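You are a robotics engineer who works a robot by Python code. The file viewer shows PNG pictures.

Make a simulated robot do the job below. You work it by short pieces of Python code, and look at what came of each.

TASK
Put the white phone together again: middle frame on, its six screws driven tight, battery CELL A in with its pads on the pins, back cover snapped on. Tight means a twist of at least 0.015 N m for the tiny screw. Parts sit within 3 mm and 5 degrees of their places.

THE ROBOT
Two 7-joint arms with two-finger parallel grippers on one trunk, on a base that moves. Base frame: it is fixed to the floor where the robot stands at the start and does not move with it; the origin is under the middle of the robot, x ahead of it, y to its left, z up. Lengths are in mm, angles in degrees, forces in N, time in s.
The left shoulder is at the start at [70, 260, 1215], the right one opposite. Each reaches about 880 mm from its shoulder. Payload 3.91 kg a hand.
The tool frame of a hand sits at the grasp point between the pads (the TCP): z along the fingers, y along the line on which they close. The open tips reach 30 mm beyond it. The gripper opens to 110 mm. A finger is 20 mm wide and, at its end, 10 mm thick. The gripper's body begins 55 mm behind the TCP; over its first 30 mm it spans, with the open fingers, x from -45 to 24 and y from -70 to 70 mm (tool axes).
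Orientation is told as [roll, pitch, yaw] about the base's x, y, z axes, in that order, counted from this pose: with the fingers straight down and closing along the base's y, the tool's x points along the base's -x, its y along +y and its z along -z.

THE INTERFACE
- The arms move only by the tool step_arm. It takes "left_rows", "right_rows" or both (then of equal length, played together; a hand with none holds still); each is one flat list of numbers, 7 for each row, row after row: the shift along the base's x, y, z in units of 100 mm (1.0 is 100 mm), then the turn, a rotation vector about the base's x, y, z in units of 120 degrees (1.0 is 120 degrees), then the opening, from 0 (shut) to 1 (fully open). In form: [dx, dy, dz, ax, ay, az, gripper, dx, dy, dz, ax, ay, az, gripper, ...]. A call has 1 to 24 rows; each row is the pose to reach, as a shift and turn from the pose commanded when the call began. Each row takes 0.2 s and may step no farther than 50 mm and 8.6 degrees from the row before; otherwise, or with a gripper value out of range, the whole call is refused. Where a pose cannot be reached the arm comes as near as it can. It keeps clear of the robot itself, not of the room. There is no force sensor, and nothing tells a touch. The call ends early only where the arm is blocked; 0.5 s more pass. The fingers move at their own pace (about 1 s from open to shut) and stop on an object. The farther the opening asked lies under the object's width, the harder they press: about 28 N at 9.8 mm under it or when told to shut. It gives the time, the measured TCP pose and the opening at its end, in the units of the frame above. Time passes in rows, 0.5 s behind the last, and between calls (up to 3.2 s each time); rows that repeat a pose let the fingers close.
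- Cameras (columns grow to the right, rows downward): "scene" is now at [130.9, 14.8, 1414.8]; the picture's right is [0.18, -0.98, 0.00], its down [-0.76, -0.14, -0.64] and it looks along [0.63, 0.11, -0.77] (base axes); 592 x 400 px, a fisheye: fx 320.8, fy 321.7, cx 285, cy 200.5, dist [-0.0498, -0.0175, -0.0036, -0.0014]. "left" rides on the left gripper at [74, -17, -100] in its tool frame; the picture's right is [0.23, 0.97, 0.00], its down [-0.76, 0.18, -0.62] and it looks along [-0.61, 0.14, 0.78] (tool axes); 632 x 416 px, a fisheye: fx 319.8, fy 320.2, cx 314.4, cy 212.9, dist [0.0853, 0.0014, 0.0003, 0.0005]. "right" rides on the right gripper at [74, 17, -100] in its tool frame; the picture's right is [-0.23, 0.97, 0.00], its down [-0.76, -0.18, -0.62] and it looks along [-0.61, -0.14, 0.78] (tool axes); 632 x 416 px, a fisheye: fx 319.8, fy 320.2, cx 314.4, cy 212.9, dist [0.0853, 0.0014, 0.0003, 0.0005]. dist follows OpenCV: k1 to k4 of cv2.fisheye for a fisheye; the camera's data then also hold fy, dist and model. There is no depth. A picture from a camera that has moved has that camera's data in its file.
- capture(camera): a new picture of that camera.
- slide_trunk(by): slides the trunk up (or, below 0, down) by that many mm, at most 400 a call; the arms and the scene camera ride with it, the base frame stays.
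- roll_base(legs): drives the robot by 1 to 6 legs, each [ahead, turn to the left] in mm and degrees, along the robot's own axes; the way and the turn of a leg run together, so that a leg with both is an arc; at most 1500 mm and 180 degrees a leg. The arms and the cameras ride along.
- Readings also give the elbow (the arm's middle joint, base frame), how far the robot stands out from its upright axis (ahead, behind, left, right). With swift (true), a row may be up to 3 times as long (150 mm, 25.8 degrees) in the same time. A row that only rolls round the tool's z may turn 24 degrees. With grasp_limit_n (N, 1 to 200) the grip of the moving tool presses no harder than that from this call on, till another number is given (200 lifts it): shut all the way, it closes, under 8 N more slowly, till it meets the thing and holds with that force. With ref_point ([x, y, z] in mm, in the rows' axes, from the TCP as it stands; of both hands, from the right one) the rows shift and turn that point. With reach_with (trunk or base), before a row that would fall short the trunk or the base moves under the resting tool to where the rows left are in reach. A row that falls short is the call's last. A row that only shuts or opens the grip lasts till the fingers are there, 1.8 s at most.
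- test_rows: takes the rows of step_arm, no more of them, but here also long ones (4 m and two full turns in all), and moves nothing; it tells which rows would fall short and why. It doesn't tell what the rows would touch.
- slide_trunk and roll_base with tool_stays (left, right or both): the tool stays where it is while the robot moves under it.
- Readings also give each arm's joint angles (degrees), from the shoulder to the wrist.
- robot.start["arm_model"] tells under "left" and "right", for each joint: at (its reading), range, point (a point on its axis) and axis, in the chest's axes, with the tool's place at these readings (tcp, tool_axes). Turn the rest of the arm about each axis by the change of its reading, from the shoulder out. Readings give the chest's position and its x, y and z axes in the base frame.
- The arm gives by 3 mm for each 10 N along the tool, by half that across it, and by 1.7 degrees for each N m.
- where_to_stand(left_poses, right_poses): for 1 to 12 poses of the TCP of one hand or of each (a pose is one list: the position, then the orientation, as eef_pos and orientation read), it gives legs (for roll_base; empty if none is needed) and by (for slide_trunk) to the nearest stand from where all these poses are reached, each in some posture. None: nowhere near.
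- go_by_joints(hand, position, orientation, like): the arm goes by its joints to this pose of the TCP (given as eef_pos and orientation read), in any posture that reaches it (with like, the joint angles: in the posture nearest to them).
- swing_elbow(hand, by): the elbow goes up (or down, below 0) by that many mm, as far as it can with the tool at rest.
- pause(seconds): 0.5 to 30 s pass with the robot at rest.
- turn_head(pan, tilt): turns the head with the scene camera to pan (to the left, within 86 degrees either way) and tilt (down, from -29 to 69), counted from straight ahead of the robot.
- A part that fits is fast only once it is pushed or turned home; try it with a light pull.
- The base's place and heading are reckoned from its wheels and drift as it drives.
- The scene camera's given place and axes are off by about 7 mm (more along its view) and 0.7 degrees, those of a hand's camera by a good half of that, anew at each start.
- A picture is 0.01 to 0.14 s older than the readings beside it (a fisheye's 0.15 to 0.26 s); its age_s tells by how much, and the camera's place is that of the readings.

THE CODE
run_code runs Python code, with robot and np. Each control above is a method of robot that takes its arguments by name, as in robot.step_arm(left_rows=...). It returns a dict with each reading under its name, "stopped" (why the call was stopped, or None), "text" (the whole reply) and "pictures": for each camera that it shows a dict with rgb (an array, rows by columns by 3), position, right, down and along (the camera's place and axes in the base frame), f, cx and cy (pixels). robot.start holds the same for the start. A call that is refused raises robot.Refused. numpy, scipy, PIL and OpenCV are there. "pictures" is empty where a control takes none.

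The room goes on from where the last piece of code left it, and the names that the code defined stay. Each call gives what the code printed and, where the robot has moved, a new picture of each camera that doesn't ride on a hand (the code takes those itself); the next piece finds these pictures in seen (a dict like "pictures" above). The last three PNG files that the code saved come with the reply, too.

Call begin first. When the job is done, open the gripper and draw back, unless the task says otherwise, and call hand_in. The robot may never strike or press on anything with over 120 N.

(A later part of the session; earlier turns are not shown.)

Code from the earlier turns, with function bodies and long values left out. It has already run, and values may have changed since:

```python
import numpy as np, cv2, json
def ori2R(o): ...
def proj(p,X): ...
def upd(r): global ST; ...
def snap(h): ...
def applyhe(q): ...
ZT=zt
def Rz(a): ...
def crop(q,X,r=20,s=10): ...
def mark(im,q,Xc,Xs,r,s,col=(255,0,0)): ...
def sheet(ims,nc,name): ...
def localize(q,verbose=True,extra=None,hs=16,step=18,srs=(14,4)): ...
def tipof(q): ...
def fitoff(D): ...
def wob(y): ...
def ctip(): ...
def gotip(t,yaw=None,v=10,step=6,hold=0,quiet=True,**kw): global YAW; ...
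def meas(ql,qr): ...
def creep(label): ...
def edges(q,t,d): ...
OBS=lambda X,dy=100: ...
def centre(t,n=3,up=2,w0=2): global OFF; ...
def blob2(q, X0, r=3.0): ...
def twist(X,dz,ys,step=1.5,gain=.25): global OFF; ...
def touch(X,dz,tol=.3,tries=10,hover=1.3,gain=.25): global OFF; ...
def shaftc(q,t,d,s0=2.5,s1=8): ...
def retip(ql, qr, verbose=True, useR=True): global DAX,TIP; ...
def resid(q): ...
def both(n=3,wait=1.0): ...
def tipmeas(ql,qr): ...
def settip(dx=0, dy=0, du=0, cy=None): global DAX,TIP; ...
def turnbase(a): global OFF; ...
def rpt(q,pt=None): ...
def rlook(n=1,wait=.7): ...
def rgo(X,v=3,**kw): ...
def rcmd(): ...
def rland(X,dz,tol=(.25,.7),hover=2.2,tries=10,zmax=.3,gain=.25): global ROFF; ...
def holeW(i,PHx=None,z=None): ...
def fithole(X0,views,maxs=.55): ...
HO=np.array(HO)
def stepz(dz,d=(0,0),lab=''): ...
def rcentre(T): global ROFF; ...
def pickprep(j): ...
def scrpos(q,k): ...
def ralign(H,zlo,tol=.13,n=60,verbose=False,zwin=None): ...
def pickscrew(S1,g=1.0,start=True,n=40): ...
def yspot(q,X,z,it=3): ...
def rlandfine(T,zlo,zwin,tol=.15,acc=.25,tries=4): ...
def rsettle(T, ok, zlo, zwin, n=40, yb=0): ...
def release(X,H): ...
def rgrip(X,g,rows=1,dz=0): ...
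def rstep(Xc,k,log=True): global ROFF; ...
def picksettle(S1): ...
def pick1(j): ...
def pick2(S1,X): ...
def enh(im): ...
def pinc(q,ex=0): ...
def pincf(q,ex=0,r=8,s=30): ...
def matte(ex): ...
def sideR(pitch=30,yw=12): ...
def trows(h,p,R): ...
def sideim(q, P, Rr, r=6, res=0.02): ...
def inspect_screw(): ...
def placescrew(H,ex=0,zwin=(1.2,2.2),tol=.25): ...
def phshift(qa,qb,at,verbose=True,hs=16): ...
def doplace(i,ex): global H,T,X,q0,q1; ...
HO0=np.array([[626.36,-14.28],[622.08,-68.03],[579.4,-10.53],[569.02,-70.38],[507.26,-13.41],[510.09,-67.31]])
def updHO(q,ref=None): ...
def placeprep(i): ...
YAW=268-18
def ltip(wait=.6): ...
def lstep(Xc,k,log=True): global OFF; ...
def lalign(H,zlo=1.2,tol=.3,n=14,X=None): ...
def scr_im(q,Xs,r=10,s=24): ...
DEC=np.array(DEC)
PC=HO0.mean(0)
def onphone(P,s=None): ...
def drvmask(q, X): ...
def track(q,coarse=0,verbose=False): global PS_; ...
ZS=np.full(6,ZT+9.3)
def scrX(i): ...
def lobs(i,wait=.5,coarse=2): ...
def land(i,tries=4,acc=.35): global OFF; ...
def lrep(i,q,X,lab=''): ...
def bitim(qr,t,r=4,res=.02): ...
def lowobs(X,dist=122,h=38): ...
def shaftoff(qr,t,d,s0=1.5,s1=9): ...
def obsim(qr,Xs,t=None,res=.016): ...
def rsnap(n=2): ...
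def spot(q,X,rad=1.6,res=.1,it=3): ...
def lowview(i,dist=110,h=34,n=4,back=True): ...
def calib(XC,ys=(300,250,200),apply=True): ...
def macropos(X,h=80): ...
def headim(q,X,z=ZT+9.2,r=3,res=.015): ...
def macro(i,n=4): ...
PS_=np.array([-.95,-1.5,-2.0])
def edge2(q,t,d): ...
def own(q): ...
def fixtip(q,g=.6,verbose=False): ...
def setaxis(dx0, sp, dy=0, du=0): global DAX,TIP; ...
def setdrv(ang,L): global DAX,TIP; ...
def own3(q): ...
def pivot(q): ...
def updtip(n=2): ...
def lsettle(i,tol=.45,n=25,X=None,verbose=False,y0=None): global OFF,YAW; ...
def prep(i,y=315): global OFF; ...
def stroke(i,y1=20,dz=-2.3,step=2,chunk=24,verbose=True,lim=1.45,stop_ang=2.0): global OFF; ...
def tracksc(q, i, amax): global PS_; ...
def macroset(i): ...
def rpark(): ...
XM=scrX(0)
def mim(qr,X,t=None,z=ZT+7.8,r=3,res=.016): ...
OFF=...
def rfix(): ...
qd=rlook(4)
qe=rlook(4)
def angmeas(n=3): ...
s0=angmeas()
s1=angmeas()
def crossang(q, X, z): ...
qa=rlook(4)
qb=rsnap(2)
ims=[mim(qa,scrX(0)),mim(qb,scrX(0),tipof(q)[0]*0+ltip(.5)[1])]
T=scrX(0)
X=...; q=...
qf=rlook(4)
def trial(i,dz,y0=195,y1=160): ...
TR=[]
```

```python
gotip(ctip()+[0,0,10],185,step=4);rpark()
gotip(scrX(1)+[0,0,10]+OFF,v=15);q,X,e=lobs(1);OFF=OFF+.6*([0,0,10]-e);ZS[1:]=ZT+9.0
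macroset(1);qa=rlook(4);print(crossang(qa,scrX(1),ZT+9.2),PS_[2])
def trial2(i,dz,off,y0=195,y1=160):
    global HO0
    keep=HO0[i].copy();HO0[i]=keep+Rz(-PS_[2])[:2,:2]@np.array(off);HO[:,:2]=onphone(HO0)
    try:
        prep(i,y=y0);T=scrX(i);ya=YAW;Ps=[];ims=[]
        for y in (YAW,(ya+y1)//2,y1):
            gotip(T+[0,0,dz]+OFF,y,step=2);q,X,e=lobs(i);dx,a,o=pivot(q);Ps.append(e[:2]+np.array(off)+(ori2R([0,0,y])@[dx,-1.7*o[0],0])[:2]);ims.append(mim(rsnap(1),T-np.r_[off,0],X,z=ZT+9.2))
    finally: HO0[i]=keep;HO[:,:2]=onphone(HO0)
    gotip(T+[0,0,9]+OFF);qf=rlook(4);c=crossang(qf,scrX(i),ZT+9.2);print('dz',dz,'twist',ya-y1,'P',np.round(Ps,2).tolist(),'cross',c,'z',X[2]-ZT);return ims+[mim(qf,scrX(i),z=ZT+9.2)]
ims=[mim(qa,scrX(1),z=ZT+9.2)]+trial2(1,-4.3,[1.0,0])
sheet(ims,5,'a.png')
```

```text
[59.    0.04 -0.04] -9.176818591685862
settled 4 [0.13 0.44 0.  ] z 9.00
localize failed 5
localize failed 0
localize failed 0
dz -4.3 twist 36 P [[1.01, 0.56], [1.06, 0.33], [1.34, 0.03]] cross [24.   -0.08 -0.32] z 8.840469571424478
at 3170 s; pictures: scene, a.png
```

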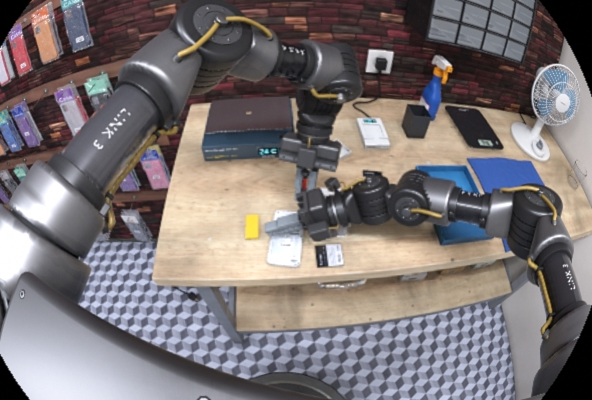

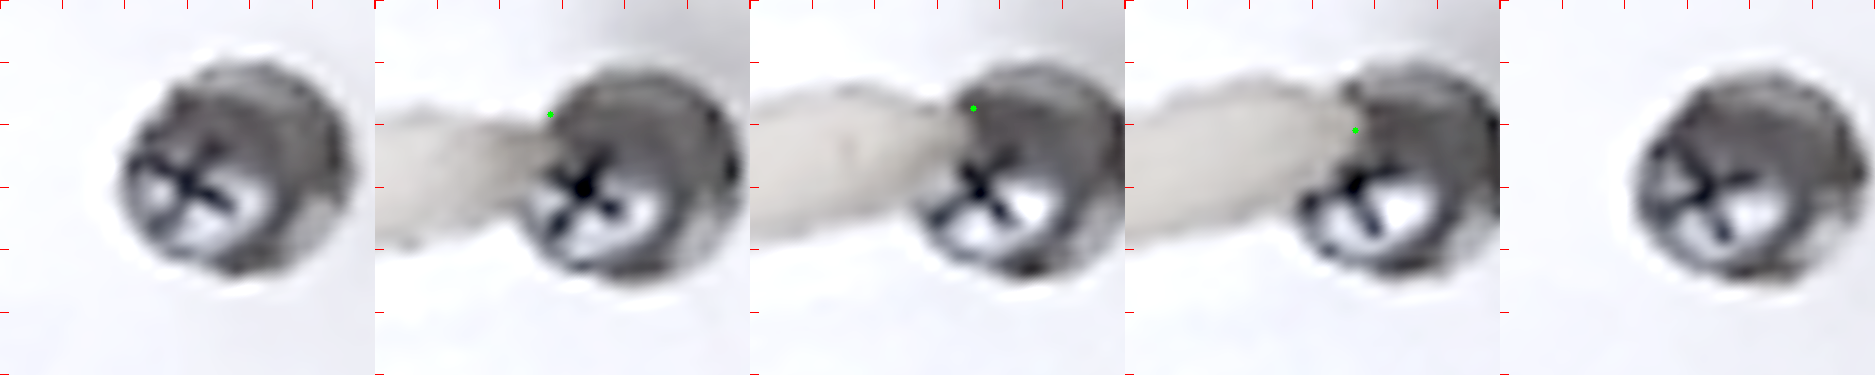

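```python
qc=rlook(3);i=1
keep=HO0[i].copy();HO0[i]=keep+Rz(-PS_[2])[:2,:2]@np.array([1.0,.4]);HO[:,:2]=onphone(HO0)
try: prep(i,y=180);T=scrX(i)
finally: HO0[i]=keep;HO[:,:2]=onphone(HO0)
S=scrX(1);ims=[]
for dy in (0,0,-1,-2,-2):
    gotip(T+[0,dy,-4.3]+OFF) if len(ims)!=1 and len(ims)!=4 else upd(robot.pause(seconds=3))
    q,X,e=lobs(i);dx,a,o=pivot(q);qr=rfix();print(dy,'hand-T',np.round(X-T,2),'scr-S',np.round(scrX(1)-S,2)[:2],'own',np.round([dx,o[0]],2),crossang(qr,S,ZT+9.2));ims.append(mim(qr,S,X,z=ZT+9.2))
gotip(ctip()+[0,0,12]);upd(robot.pause(seconds=.5));qr=rfix();print(crossang(qr,S,ZT+9.2));ims.append(mim(qr,S,z=ZT+9.2))
sheet(ims,3,'a.png')
```

```text
tip updated 0.19 0.04 angle 25.2
settled 9 [-0.03 -0.09 -0.  ] z 9.00
0 hand-T [-0.04 -0.15 -0.17] scr-S [ 0.03 -0.06] own [-0.06  0.16] [23.    0.92 -0.52]
0 hand-T [ 0.   -0.22 -0.13] scr-S [ 0.02 -0.09] own [-0.05  0.15] [23.    0.88 -0.76]
-1 hand-T [-0.1  -0.36 -0.14] scr-S [-0.08 -0.14] own [-0.03  0.18] [22.    0.76 -1.  ]
-2 hand-T [-0.15 -0.71 -0.17] scr-S [-0.02 -0.3 ] own [0.05 0.24] [21.    0.88 -1.16]
-2 hand-T [-0.18 -1.2  -0.16] scr-S [-0.08 -0.74] own [0.01 0.27] [22.    0.44 -0.72]
[24.   -0.36 -0.76]
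at 3195 s; pictures: scene, a.png
```

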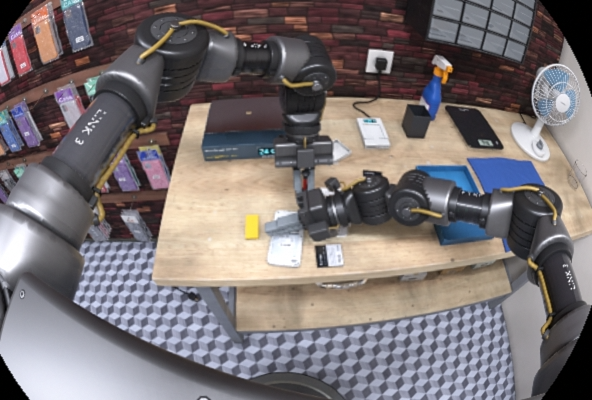

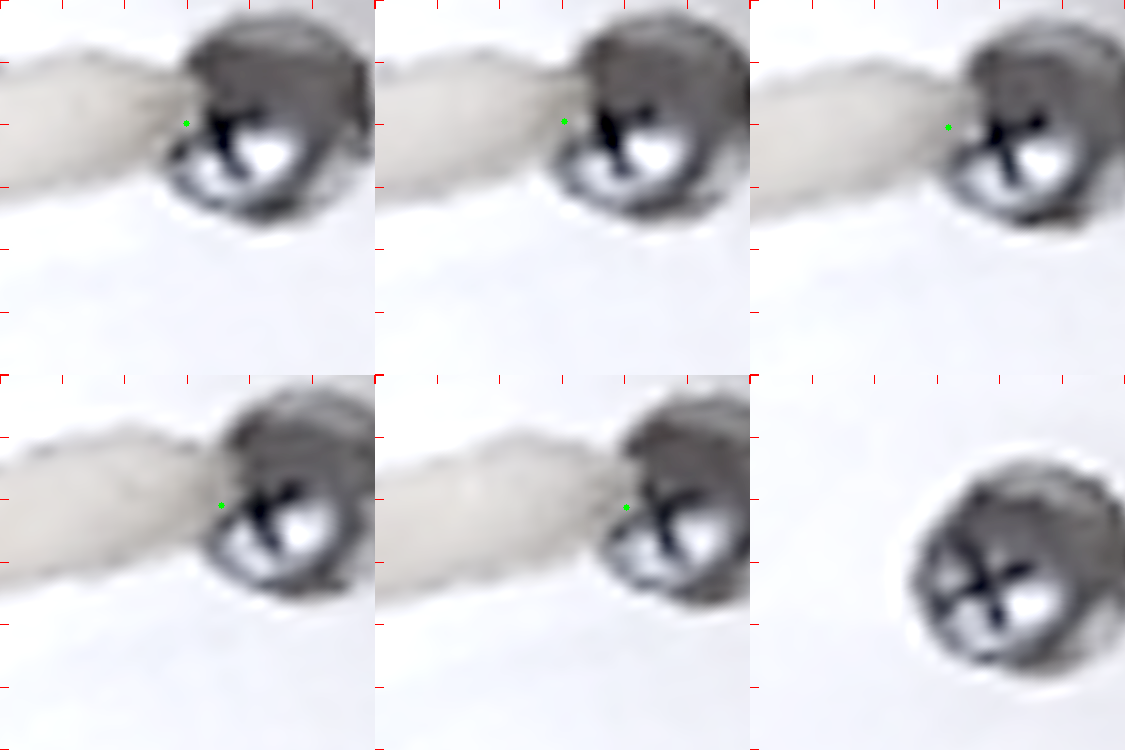

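```python
gotip(ctip()+[0,0,6],180,step=4);rpark()
gotip(scrX(0)+[0,0,8]+OFF,v=15);q,X,e=lobs(0,coarse=3)
def dither(i,y0,y1,dz=-4.3,amp=4.0):
    prep(i,y=y0);T=scrX(i);ya=YAW;gotip(T+[0,0,dz]+OFF);q,X,e=lobs(i);print('start ang %.2f'%PS_[2],np.round(e,2))
    seq=[amp/2,amp,0,-amp,0,amp/2];yb=ya if y1==y0 else y1;path=np.cumsum(np.abs(np.diff([0]+seq)));p0=HO[i,:2].copy();trav=0
    for dy,s in zip(seq,path):
        gotip(T+[0,dy,dz]+OFF,ya+(yb-ya)*s/path[-1],v=1.0,step=2);q,X=ltip(.5)
        PS_[:2]+=np.clip(X[:2]-HO[i,:2],-3,3)*.6;HO[:,:2]=onphone(HO0);tracksc(q,i,8);dx,a,o=pivot(q);trav+=np.linalg.norm(HO[i,:2]-p0);p0=HO[i,:2].copy()
        print(dy,'%d'%YAW,'hand',np.round((X-T)[:2],2),'scr',np.round(HO[i,:2]-T[:2],2),'ang %.2f'%PS_[2],'own',np.round([dx,o[0]],2),q.get('tn'))
        if np.hypot(*(X-scrX(i))[:2])>2.2: print('slid off');break
    gotip(scrX(i)+[0,0,dz]+OFF);gotip(scrX(i)+[0,0,6]+OFF);s=angmeas(2);print('end ang %.2f'%s[2],'travel %.1f'%trav)
dither(0,180,180)
dither(0,197,160)
```

```text
settled 5 [ 0.09  0.14 -0.29] z 7.41
start ang -9.62 [ 0.02  0.05 -0.45]
2.0 181 hand [0.05 0.37] scr [0.03 0.04] ang -9.72 own [0.03 0.04] 3
4.0 181 hand [-0.03  1.82] scr [0.09 0.49] ang -9.49 own [-0.04 -0.55] 3
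0 181 hand [-0.19  0.24] scr [0.08 0.35] ang -9.69 own [0.33 0.18] 3
-4.0 181 hand [ 0.06 -2.74] scr [ 0.4  -2.32] ang -10.27 own [0.19 0.19] 3
0 181 hand [-0.36 -1.76] scr [ 0.15 -2.04] ang -9.99 own [ 0.35 -0.01] 3
2.0 181 hand [-0.21 -0.11] scr [ 0.18 -0.56] ang -9.43 own [ 0.36 -0.04] 3
end ang -9.76 travel 5.2
tip updated 0.45 0.35 angle 25.7
settled 4 [ 0.22 -0.02 -0.25] z 7.45
start ang -9.69 [ 0.09 -0.07 -0.41]
2.0 192 hand [-0.21  0.31] scr [-0.08  0.14] ang -9.49 own [ 0.2 -0. ] 2
4.0 188 hand [-0.5   2.29] scr [-0.26  0.34] ang -9.38 own [ 0.02 -0.54] 2
0 180 hand [-0.9   1.58] scr [-0.14  0.07] ang -9.87 own [ 0.33 -0.39] 3
-4.0 172 hand [-0.98 -2.3 ] scr [-0.25 -0.78] ang -10.11 own [0.57 0.29] 3
0 164 hand [-0.96 -1.34] scr [-0.34 -0.75] ang -10.00 own [0.46 0.03] 4
2.0 160 hand [-0.86  0.92] scr [-0.25 -0.45] ang -10.05 own [ 0.74 -0.45] 4
end ang -10.14 travel 2.0
at 3239 s; pictures: scene
```

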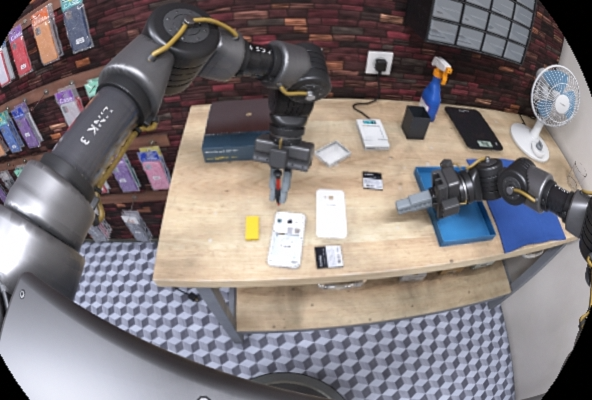

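```python
def drag(i,dy,dz=-4.3,n=6):
    global OFF
    prep(i,y=172);T=scrX(i);gotip(T+[0,0,dz]+OFF);s0=angmeas(3);print('start ang %.2f'%s0[2]);L=[]
    for k in range(1,n+1):
        d=np.array([0,dy*k/n,0]);gotip(T+d+[0,0,dz]+OFF,v=1.2);q,X=ltip(.5)
        PS_[:2]+=np.clip(X[:2]-HO[i,:2],-3,3)*.8;HO[:,:2]=onphone(HO0);track(q,2);dx,a,o=pivot(q);L.append((HO[i,1]-T[1],PS_[2]))
        print('%.1f'%d[1],'hand',np.round((X-T)[:2],2),'scr',np.round(HO[i,:2]-T[:2],2),'ang %.2f'%PS_[2],'own',np.round([dx,o[0]],2),q.get('tn'))
        if np.hypot(*(X-scrX(i))[:2])>2.2: print('slid off');break
    gotip(scrX(i)+[0,0,dz]+OFF);gotip(scrX(i)+[0,0,6]+OFF);s=angmeas(3);print('turn %.2f'%(s[2]-s0[2]),'travel %.1f'%(HO[i,1]-T[1]))
drag(0,13);drag(0,-13)
```

```text
tip updated 0.63 0.57 angle 26.3
settled 8 [0.03 0.12 0.06] z 7.76
start ang -10.37
2.2 hand [0.16 0.16] scr [-0.07 -0.08] ang -10.26 own [0.03 0.08] 3
4.3 hand [0.32 2.97] scr [0.47 2.22] ang -9.94 own [ 0.27 -0.08] 3
6.5 hand [0.19 5.13] scr [0.3  3.39] ang -9.61 own [ 0.54 -0.47] 3
8.7 hand [-0.3   7.61] scr [-0.09  5.66] ang -9.23 own [ 0.6  -0.52] 3
10.8 hand [-0.27  8.67] scr [-0.07  6.69] ang -9.25 own [ 0.59 -0.52] 3
13.0 hand [-0.11 11.07] scr [-0.03  9.09] ang -8.91 own [ 0.55 -0.52] 4
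turn 1.10 travel 8.9
tip updated 0.65 0.29 angle 27.0
settled 4 [-0.03  0.12 -0.12] z 7.58
start ang -8.94
-2.2 hand [-0.42 -1.06] scr [ 0.02 -0.21] ang -8.95 own [0.19 0.18] 3
-4.3 hand [-0.58 -1.93] scr [-0.01 -0.65] ang -9.31 own [0.33 0.34] 3
-6.5 hand [-0.71 -4.9 ] scr [-0.16 -3.52] ang -9.57 own [0.38 0.37] 3
-8.7 hand [-0.72 -6.94] scr [-0.23 -5.43] ang -9.75 own [0.35 0.4 ] 3
-10.8 hand [-0.64 -8.48] scr [-0.25 -6.97] ang -9.88 own [0.36 0.39] 3
-13.0 hand [ -0.5  -10.48] scr [-0.08 -8.9 ] ang -10.19 own [0.39 0.45] 3
turn -1.35 travel -8.9
at 3276 s; pictures: scene
```

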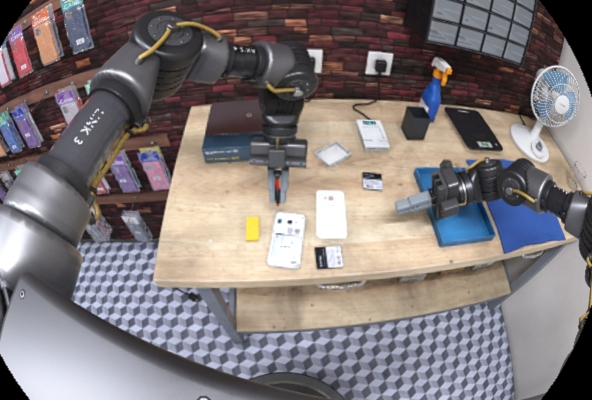

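```python
def drag(i,dy,dz=-4.3,n=6,y0=196,y1=160,off=(0,0)):
    global OFF
    prep(i,y=y0);T=scrX(i);gotip(T+[0,0,dz]+OFF);ya=YAW;gotip(T+[0,0,dz]+OFF,ya-10,step=2);ya=YAW;s0=angmeas(3);print('start ang %.2f'%s0[2]);L=[]
    for k in range(1,n+1):
        d=np.array([0,dy*k/n,0]);gotip(T+d+[0,0,dz]+OFF,ya+(y1-ya)*k/n,v=1.2,step=2.2);q,X=ltip(.5)
        PS_[:2]+=np.clip(X[:2]-HO[i,:2],-3,3)*.6;HO[:,:2]=onphone(HO0);tracksc(q,i,6);dx,a,o=pivot(q);L.append((HO[i,1]-T[1],PS_[2]))
        print('%.1f'%d[1],'hand',np.round((X-T)[:2],2),'scr',np.round(HO[i,:2]-T[:2],2),'ang %.2f'%PS_[2],'own',np.round([dx,o[0]],2),q.get('tn'))
        if np.hypot(*(X-scrX(i))[:2])>2.9: print('slid off');break
    gotip(scrX(i)+[0,0,dz]+OFF);gotip(scrX(i)+[0,0,6]+OFF);s=angmeas(3);print('turn %.2f'%(s[2]-s0[2]),'travel %.1f'%(HO[i,1]-T[1]))
drag(0,13,y0=185,y1=150);drag(0,-13,y0=185,y1=150)
```

```text
tip updated 0.34 0.24 angle 27.3
settled 4 [ 0.24 -0.28 -0.01] z 7.69
start ang -10.55
2.2 hand [-0.47  0.57] scr [0.01 0.06] ang -10.47 own [0.05 0.03] 3
4.3 hand [-0.32  2.46] scr [-0.11  0.46] ang -10.24 own [-0.03 -0.49] 4
6.5 hand [-0.24  3.9 ] scr [0.01 1.45] ang -11.73 own [ 0.18 -0.57] 3
8.7 hand [-0.15  6.44] scr [-0.25  3.99] ang -14.69 own [ 0.21 -0.62] 4
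10.8 hand [-0.02  8.31] scr [-0.14  5.78] ang -17.54 own [ 0.28 -0.68] 3
13.0 hand [-0.06  9.99] scr [-0.28  7.44] ang -19.16 own [ 0.46 -0.78] 3
turn -8.84 travel 7.4
tip updated 0.09 0.38 angle 27.4
settled 3 [-0.11  0.16  0.  ] z 7.70
start ang -19.56
-2.2 hand [-0.44 -1.11] scr [ 0.31 -0.48] ang -19.59 own [-0.1   0.24] 3
-4.3 hand [-0.52 -2.39] scr [ 0.1 -0.6] ang -19.43 own [0.05 0.38] 3
-6.5 hand [-0.63 -4.  ] scr [ 0.18 -1.61] ang -20.08 own [0.05 0.38] 3
-8.7 hand [-0.98 -6.19] scr [-0.22 -3.85] ang -21.24 own [0.   0.38] 3
-10.8 hand [-1.22 -8.61] scr [-0.21 -6.04] ang -22.49 own [0.05 0.52] 3
-13.0 hand [ -0.98 -11.01] scr [-0.08 -8.34] ang -23.48 own [0.02 0.54] 3
turn -3.96 travel -8.2
at 3315 s; pictures: scene
```

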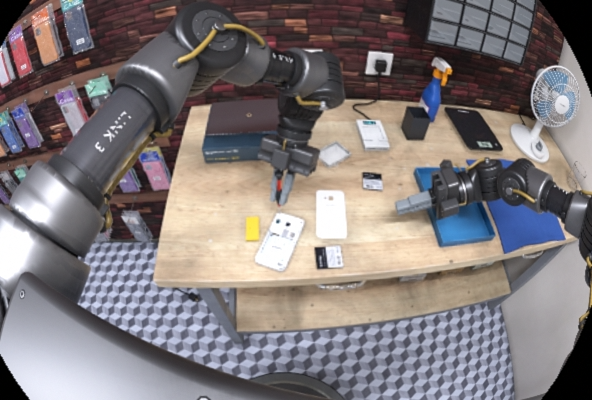

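```python
def turnphone(target,maxn=14):
    global PS_
    Pp=np.array([526.,-61.]);z=ZT+5.8
    T=np.r_[onphone(Pp)[0],z];gotip(np.r_[T[:2],ZT+16]+OFF,180,v=20,step=4);q,X=ltip();track(q,3)
    T=np.r_[onphone(Pp)[0],z];gotip(T+[0,0,4]+OFF,v=5);q,X=ltip();T2=T+(T+[0,0,4]-X);gotip(T2+OFF,v=3)
    for k in range(maxn):
        n=Rz(PS_[2]+1)@np.array([0,-1.,0]);st=np.clip((target-PS_[2])*1.4,1.5,4);T2=T2+st*n;gotip(T2+OFF,v=2);q,X=ltip(.5)
        c=onphone([585.,-41.])[0];best=None
        if k>0 or True:
            pw=onphone(Pp+[0,-2.6])[0];push=max(0,(X[:2]-pw)@n[:2]);s=PS_+[0,0,np.degrees(push/75)];s[:2]+=pw+push*n[:2]-onphone(Pp+[0,-2.6],s)[0];PS_=s
        track(q,3);print(k,'tip on phone',np.round(Rz(-PS_[2])[:2,:2]@(X[:2]-PC-PS_[:2])+PC,1),'z %.1f'%(X[2]-ZT),PS_.round(1),q.get('tn'),round(q.get('tres',9),2))
        if PS_[2]>target-1: break
    gotip(T2-1.5*n+OFF);gotip(T2-1.5*n+[0,0,14]+OFF);q,X=ltip();track(q,3,True);return q
q=turnphone(3)
sheet([mark(crop(q,HO[3],100,4),q,HO[3],onphone(DEC),100,4)],1,'a.png');print(HO[:,:2].round(1))
```

```text
0 tip on phone [526.6 -64.1] z 5.6 [ -5.6  14.6 -23.1] 3 0.05
1 tip on phone [525.7 -64.1] z 5.3 [ -7.   12.4 -21.3] 3 0.18
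2 tip on phone [525.6 -64.1] z 6.0 [ -8.   10.3 -19.7] 3 0.21
3 tip on phone [524.8 -64.1] z 5.5 [ -9.4   7.5 -17.4] 3 0.13
4 tip on phone [524.8 -64.2] z 5.7 [-10.1   5.6 -15.9] 3 0.24
5 tip on phone [524.6 -64. ] z 5.4 [-11.    2.9 -13.9] 3 0.19
6 tip on phone [524.  -63.9] z 5.1 [-12.    0.8 -12.3] 3 0.15
7 tip on phone [523.5 -64.2] z 5.5 [-12.9  -2.  -10.2] 3 0.13
8 tip on phone [523.2 -64.2] z 5.0 [-13.6  -4.   -8.6] 3 0.15
9 tip on phone [522.3 -64.3] z 5.7 [-14.4  -7.   -6.5] 3 0.19
10 tip on phone [522.3 -64.2] z 5.1 [-14.9  -9.4  -4.6] 3 0.17
11 tip on phone [522.3 -64.3] z 5.6 [-15.2 -11.4  -3.3] 3 0.19
12 tip on phone [521.3 -64.4] z 6.0 [-15.7 -13.5  -1.6] 3 0.13
13 tip on phone [521.2 -64.3] z 5.4 [-16.2 -16.4   0.6] 3 0.23
track [-16.19 -16.46   0.54] n 3 res 0.18
[[609.9 -30.2]
 [606.1 -84. ]
 [562.9 -26.9]
 [553.1 -86.8]
 [490.8 -30.4]
 [494.2 -84.3]]
at 3340 s; pictures: scene, a.png
```

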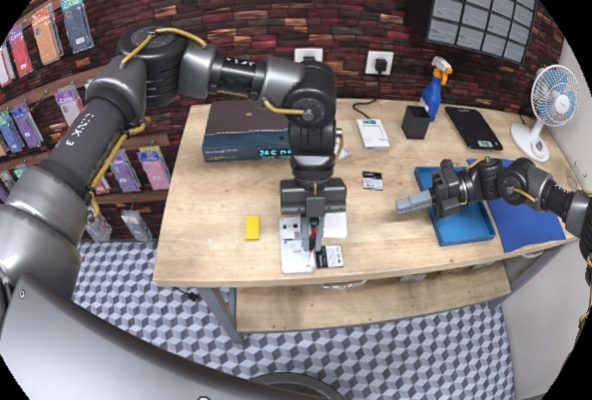

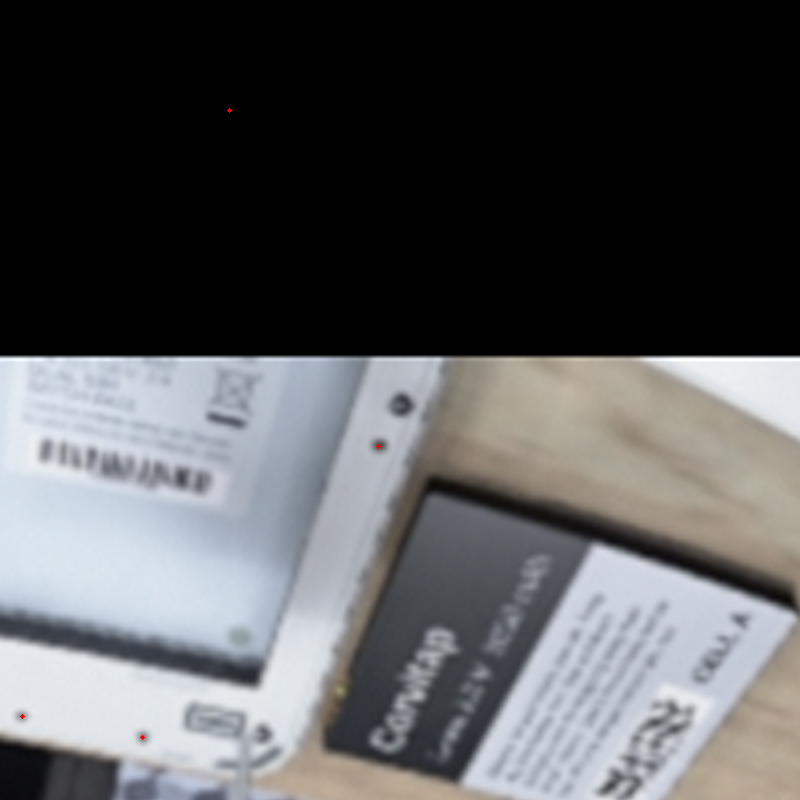

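```python
import inspect
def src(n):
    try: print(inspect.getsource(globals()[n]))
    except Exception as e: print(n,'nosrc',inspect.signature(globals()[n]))
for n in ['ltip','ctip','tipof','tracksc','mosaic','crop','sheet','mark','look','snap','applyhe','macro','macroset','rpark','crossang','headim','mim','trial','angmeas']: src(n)
q,X=ltip();track(q,3,True);print(X-[0,0,ZT],PS_)
from PIL import Image
Image.fromarray(q['rgb']).resize((1264,832),Image.BICUBIC).save('l.png')
s=snap('scene');Image.fromarray(s['rgb']).resize((1184,800),Image.BICUBIC).save('s.png')
```

```text
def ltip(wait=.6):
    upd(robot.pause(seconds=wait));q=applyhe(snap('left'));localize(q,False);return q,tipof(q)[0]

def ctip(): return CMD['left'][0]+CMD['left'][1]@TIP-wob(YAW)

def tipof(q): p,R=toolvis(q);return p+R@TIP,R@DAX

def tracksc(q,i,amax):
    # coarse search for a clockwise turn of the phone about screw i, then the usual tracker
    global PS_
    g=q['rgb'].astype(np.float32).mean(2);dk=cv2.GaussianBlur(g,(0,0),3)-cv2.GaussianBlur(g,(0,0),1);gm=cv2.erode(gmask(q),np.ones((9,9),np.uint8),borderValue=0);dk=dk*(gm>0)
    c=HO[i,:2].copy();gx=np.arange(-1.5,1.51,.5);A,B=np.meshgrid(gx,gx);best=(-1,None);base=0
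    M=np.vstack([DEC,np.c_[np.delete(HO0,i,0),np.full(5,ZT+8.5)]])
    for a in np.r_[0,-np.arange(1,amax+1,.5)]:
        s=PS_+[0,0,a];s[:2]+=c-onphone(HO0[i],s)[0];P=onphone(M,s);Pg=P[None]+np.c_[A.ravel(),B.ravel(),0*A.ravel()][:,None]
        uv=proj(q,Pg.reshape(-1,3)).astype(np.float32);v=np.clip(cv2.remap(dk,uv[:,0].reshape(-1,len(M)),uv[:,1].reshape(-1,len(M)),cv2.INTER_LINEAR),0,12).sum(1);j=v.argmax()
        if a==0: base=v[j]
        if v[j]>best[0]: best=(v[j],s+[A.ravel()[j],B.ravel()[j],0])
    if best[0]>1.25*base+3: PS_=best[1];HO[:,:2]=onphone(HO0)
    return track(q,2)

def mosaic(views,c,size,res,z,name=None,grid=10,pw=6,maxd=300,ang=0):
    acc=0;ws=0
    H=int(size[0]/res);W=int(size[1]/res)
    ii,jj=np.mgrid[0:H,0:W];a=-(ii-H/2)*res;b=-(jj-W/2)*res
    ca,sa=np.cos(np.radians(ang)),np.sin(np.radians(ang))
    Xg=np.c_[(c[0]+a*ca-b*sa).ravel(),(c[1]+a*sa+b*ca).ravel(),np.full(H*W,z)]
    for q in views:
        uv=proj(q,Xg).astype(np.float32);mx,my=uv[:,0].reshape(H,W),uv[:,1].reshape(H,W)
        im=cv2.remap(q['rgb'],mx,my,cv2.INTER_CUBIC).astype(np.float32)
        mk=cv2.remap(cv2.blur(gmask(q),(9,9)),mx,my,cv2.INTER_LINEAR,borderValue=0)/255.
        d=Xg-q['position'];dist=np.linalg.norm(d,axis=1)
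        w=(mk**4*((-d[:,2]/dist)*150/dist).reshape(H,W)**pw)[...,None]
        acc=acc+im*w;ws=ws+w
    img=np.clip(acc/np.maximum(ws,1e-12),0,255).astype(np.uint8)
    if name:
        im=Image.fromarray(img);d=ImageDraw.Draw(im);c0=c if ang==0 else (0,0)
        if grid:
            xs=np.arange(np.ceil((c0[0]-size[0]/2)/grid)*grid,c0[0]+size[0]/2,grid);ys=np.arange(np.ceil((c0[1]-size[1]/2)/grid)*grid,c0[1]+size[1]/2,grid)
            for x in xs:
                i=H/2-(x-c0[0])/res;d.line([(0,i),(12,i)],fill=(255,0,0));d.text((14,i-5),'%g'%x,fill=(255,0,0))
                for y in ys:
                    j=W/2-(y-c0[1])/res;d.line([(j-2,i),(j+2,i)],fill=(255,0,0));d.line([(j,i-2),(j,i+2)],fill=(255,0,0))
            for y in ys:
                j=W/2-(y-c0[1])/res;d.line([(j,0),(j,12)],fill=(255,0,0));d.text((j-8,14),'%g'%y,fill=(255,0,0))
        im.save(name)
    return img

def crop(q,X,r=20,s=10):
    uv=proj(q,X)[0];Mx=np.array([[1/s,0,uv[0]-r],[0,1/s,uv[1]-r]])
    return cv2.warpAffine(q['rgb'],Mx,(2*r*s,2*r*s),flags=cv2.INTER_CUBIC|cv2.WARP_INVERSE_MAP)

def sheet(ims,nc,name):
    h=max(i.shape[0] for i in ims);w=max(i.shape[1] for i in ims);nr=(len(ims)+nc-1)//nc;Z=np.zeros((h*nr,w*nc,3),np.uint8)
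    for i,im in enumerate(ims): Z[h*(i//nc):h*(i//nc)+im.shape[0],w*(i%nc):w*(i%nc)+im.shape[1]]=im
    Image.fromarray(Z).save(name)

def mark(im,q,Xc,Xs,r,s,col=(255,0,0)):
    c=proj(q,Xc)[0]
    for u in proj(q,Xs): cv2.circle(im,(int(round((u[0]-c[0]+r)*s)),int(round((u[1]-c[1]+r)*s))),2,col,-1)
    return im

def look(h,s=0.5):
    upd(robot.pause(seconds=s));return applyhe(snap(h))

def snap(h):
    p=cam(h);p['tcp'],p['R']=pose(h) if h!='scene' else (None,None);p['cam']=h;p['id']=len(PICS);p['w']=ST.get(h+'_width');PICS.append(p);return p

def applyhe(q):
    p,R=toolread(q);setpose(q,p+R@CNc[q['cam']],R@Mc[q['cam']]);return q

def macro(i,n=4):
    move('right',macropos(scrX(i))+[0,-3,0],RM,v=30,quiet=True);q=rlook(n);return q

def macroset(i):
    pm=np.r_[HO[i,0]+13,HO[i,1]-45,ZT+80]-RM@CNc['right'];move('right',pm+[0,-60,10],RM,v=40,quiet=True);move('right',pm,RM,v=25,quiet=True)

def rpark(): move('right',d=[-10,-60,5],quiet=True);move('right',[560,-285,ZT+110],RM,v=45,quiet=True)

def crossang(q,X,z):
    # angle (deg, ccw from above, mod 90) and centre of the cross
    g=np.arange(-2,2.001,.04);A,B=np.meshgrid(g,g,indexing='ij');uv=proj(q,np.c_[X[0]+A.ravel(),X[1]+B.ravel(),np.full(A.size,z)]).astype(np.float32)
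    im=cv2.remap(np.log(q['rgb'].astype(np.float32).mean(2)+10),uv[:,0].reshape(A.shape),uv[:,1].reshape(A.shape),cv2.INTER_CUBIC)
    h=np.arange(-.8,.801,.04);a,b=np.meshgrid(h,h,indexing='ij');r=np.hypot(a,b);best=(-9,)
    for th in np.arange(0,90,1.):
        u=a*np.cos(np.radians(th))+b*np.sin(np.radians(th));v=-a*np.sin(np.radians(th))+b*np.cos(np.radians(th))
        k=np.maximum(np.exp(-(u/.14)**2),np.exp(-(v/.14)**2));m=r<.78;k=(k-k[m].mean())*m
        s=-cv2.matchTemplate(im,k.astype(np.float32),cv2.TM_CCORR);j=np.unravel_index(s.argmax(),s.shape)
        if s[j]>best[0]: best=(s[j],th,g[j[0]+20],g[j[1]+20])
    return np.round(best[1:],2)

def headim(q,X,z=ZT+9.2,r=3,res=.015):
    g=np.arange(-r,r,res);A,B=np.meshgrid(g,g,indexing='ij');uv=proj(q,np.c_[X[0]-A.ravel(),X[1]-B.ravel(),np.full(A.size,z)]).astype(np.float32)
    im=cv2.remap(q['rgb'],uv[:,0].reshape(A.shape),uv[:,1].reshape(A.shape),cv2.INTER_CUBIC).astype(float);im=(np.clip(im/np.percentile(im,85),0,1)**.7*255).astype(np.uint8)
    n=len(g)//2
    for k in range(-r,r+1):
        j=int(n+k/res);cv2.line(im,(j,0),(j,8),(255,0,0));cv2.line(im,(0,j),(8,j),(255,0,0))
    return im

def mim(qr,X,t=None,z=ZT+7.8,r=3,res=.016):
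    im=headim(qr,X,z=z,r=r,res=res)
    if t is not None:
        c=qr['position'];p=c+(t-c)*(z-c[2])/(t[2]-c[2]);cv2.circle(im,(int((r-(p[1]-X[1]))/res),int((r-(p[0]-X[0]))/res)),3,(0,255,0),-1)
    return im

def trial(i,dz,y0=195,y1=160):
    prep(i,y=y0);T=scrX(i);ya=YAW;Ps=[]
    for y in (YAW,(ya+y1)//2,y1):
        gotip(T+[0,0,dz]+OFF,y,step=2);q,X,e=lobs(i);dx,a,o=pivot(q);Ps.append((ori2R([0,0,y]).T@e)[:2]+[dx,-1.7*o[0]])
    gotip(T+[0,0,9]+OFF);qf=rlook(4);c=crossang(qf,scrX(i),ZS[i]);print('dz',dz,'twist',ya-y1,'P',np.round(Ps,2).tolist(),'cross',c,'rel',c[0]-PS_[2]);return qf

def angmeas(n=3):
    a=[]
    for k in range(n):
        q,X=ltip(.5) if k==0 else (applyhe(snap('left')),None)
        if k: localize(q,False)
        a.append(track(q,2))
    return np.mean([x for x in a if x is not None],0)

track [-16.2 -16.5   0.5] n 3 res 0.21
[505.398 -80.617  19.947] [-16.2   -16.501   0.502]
at 3341 s; pictures: scene, l.png, s.png
```

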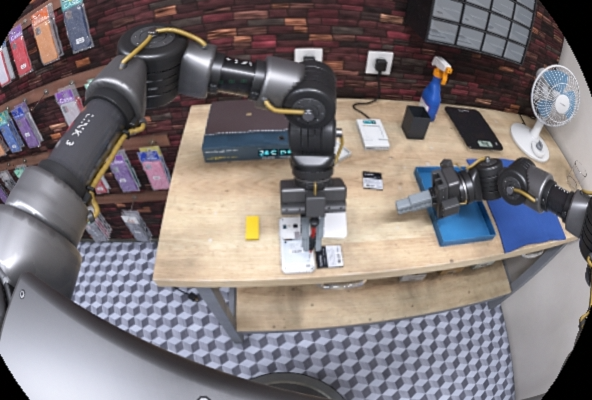

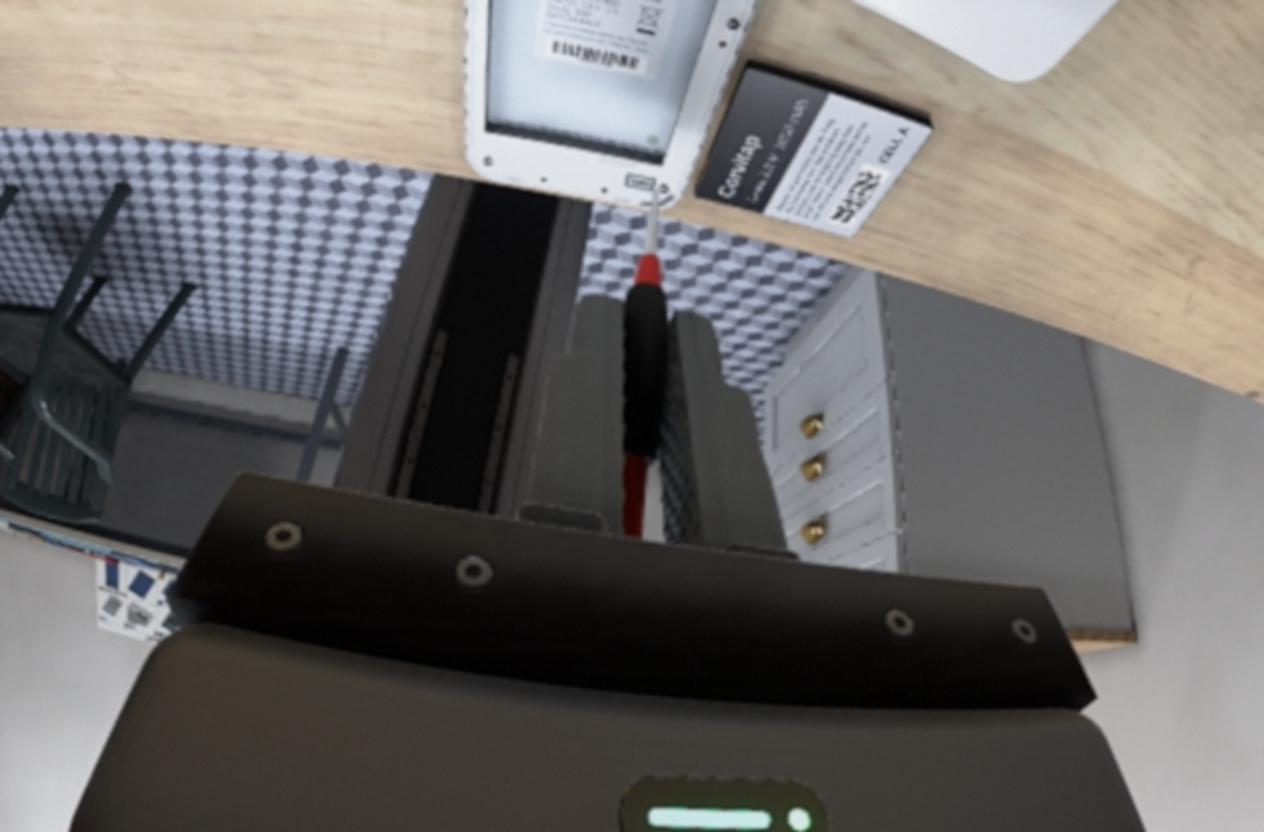

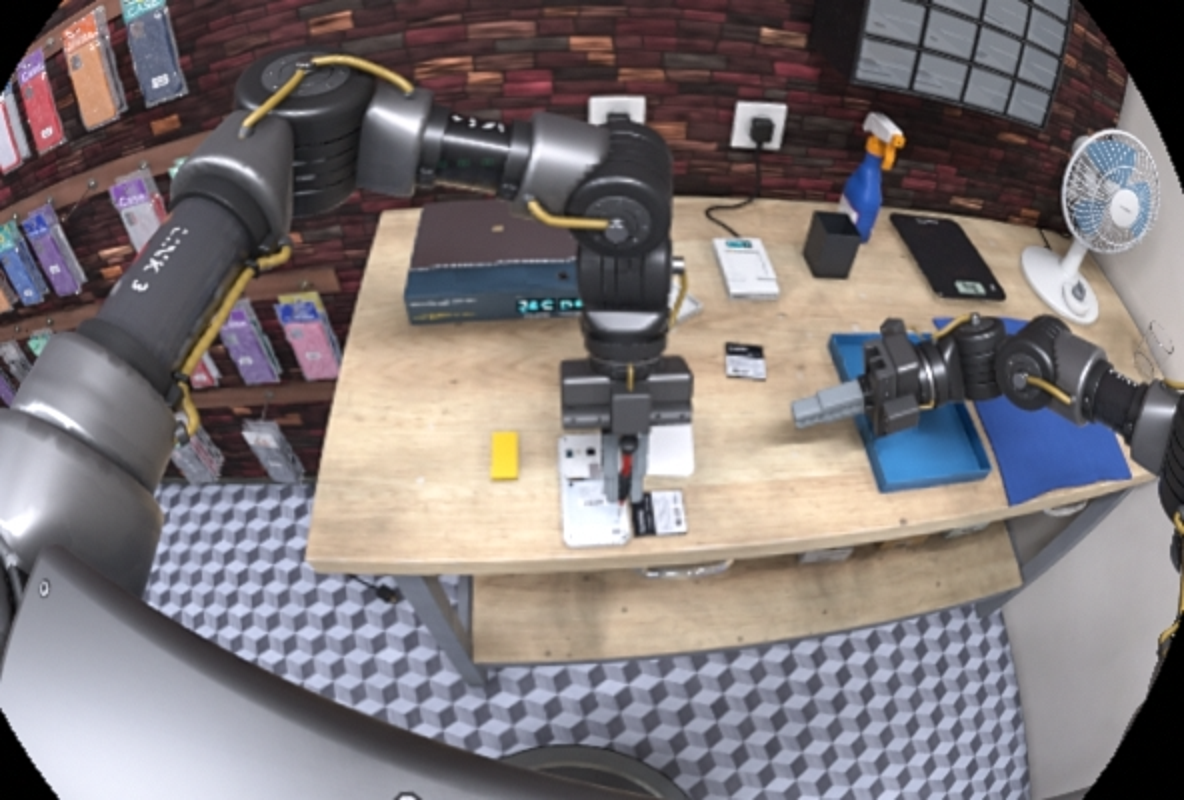

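```python
def pushphone(Pp,nd,gap,dist,z=ZT+5.8,yaw=180,stepmax=4):
    # tip goes down at Pp (phone coords), then moves along nd (phone coords); gap = free way to the wall
    global PS_
    Pp=np.array(Pp,float);nd=np.array(nd,float)
    T=np.r_[onphone(Pp)[0],z];gotip(np.r_[T[:2],ZT+18]+OFF,yaw,v=20,step=4);q,X=ltip();track(q,3)
    T=np.r_[onphone(Pp)[0],z];gotip(T+[0,0,4.5]+OFF,v=5);q,X=ltip();T2=T+(T+[0,0,4.5]-X);gotip(T2+OFF,v=3)
    n=Rz(PS_[2])@np.r_[nd,0];done=0
    while done<gap+dist-.3:
        st=min(stepmax,gap+dist-done);done+=st;T2=T2+st*n;gotip(T2+OFF,v=2);q,X=ltip(.5)
        pw=onphone(Pp+gap*nd)[0];push=max(0,(X[:2]-pw)@n[:2]);PS_=PS_+np.r_[push*n[:2],0];HO[:,:2]=onphone(HO0)
        track(q,3);print('tip on phone',np.round(Rz(-PS_[2])[:2,:2]@(X[:2]-PC-PS_[:2])+PC,1),'z %.1f'%(X[2]-ZT),PS_.round(1),q.get('tn'),round(q.get('tres',9),2))
    gotip(T2-1.5*n+OFF);gotip(T2-1.5*n+[0,0,14]+OFF);q,X=ltip();track(q,3,True);return q
q=pushphone([564,-17.5],[0,1],3.5,14)
Image.fromarray(q['rgb']).resize((1264,832),Image.BICUBIC).save('l.png')
```

```text
tip on phone [563.6 -14.5] z 6.0 [-16.2 -16.5   0.7] 3 0.06
tip on phone [563.1 -12.9] z 5.5 [-16.3 -14.    0.1] 3 0.06
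tip on phone [562.8 -13. ] z 5.8 [-16.4  -9.6  -0.8] 3 0.05
tip on phone [562.5 -12.8] z 6.3 [-16.7  -6.1  -1.1] 3 0.06
tip on phone [562.5 -12.9] z 6.1 [-16.6  -4.2  -1.6] 3 0.08
track [-16.62  -4.18  -1.51] n 2 res 0.06
at 3353 s; pictures: scene, l.png
```

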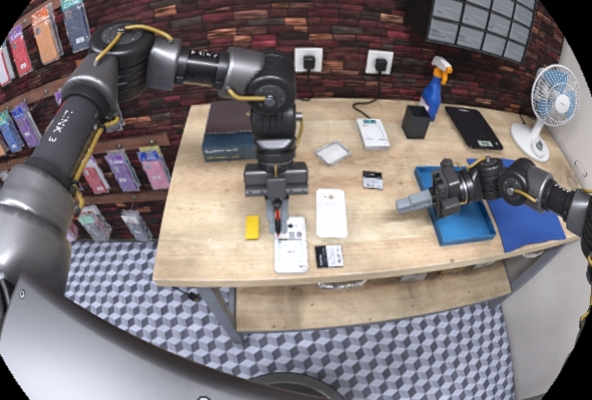

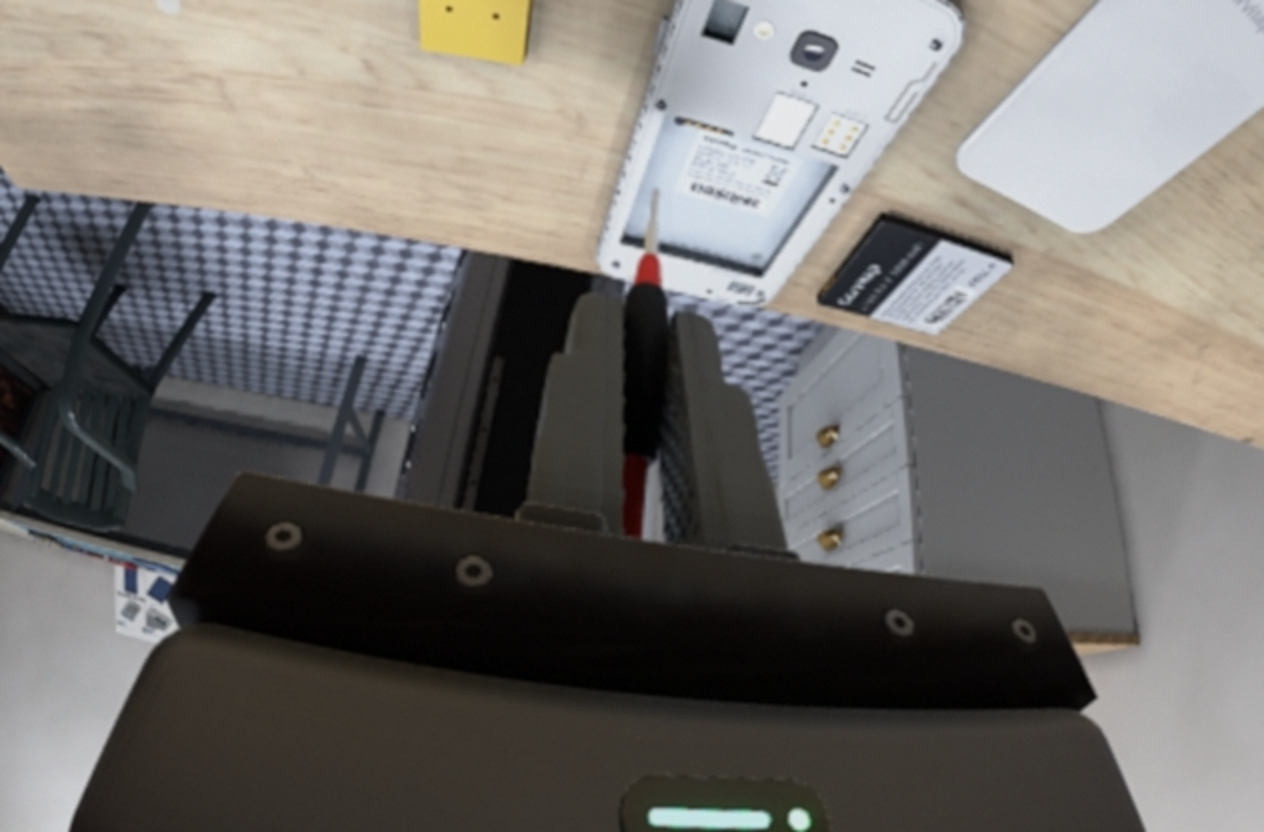

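```python
q=pushphone([570.5,-42.5],[1,0],4.5,19)
Image.fromarray(q['rgb']).resize((1264,832),Image.BICUBIC).save('l.png')
print(robot.start['pictures'].keys())
s0=robot.start['pictures']['scene'];Image.fromarray(s0['rgb']).resize((1184,800),Image.BICUBIC).save('s0.png')
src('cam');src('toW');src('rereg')
```

```text
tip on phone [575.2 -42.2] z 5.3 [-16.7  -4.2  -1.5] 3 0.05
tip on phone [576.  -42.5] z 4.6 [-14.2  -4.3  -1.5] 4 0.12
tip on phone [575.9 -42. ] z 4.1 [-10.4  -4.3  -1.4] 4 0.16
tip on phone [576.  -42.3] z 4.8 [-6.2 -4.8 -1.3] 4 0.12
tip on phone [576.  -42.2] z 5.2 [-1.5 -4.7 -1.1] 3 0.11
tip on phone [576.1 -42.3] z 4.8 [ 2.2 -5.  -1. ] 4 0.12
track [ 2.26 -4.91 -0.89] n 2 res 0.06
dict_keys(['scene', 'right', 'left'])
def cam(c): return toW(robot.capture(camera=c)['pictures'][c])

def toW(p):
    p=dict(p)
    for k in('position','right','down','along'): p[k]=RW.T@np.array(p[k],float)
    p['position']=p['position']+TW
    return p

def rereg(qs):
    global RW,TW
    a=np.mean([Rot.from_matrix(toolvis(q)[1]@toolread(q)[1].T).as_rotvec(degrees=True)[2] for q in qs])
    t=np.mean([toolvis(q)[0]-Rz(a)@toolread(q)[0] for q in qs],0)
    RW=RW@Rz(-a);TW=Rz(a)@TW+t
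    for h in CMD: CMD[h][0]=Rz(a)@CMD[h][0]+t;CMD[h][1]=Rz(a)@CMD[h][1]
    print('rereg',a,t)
at 3367 s; pictures: scene, l.png, s0.png
```

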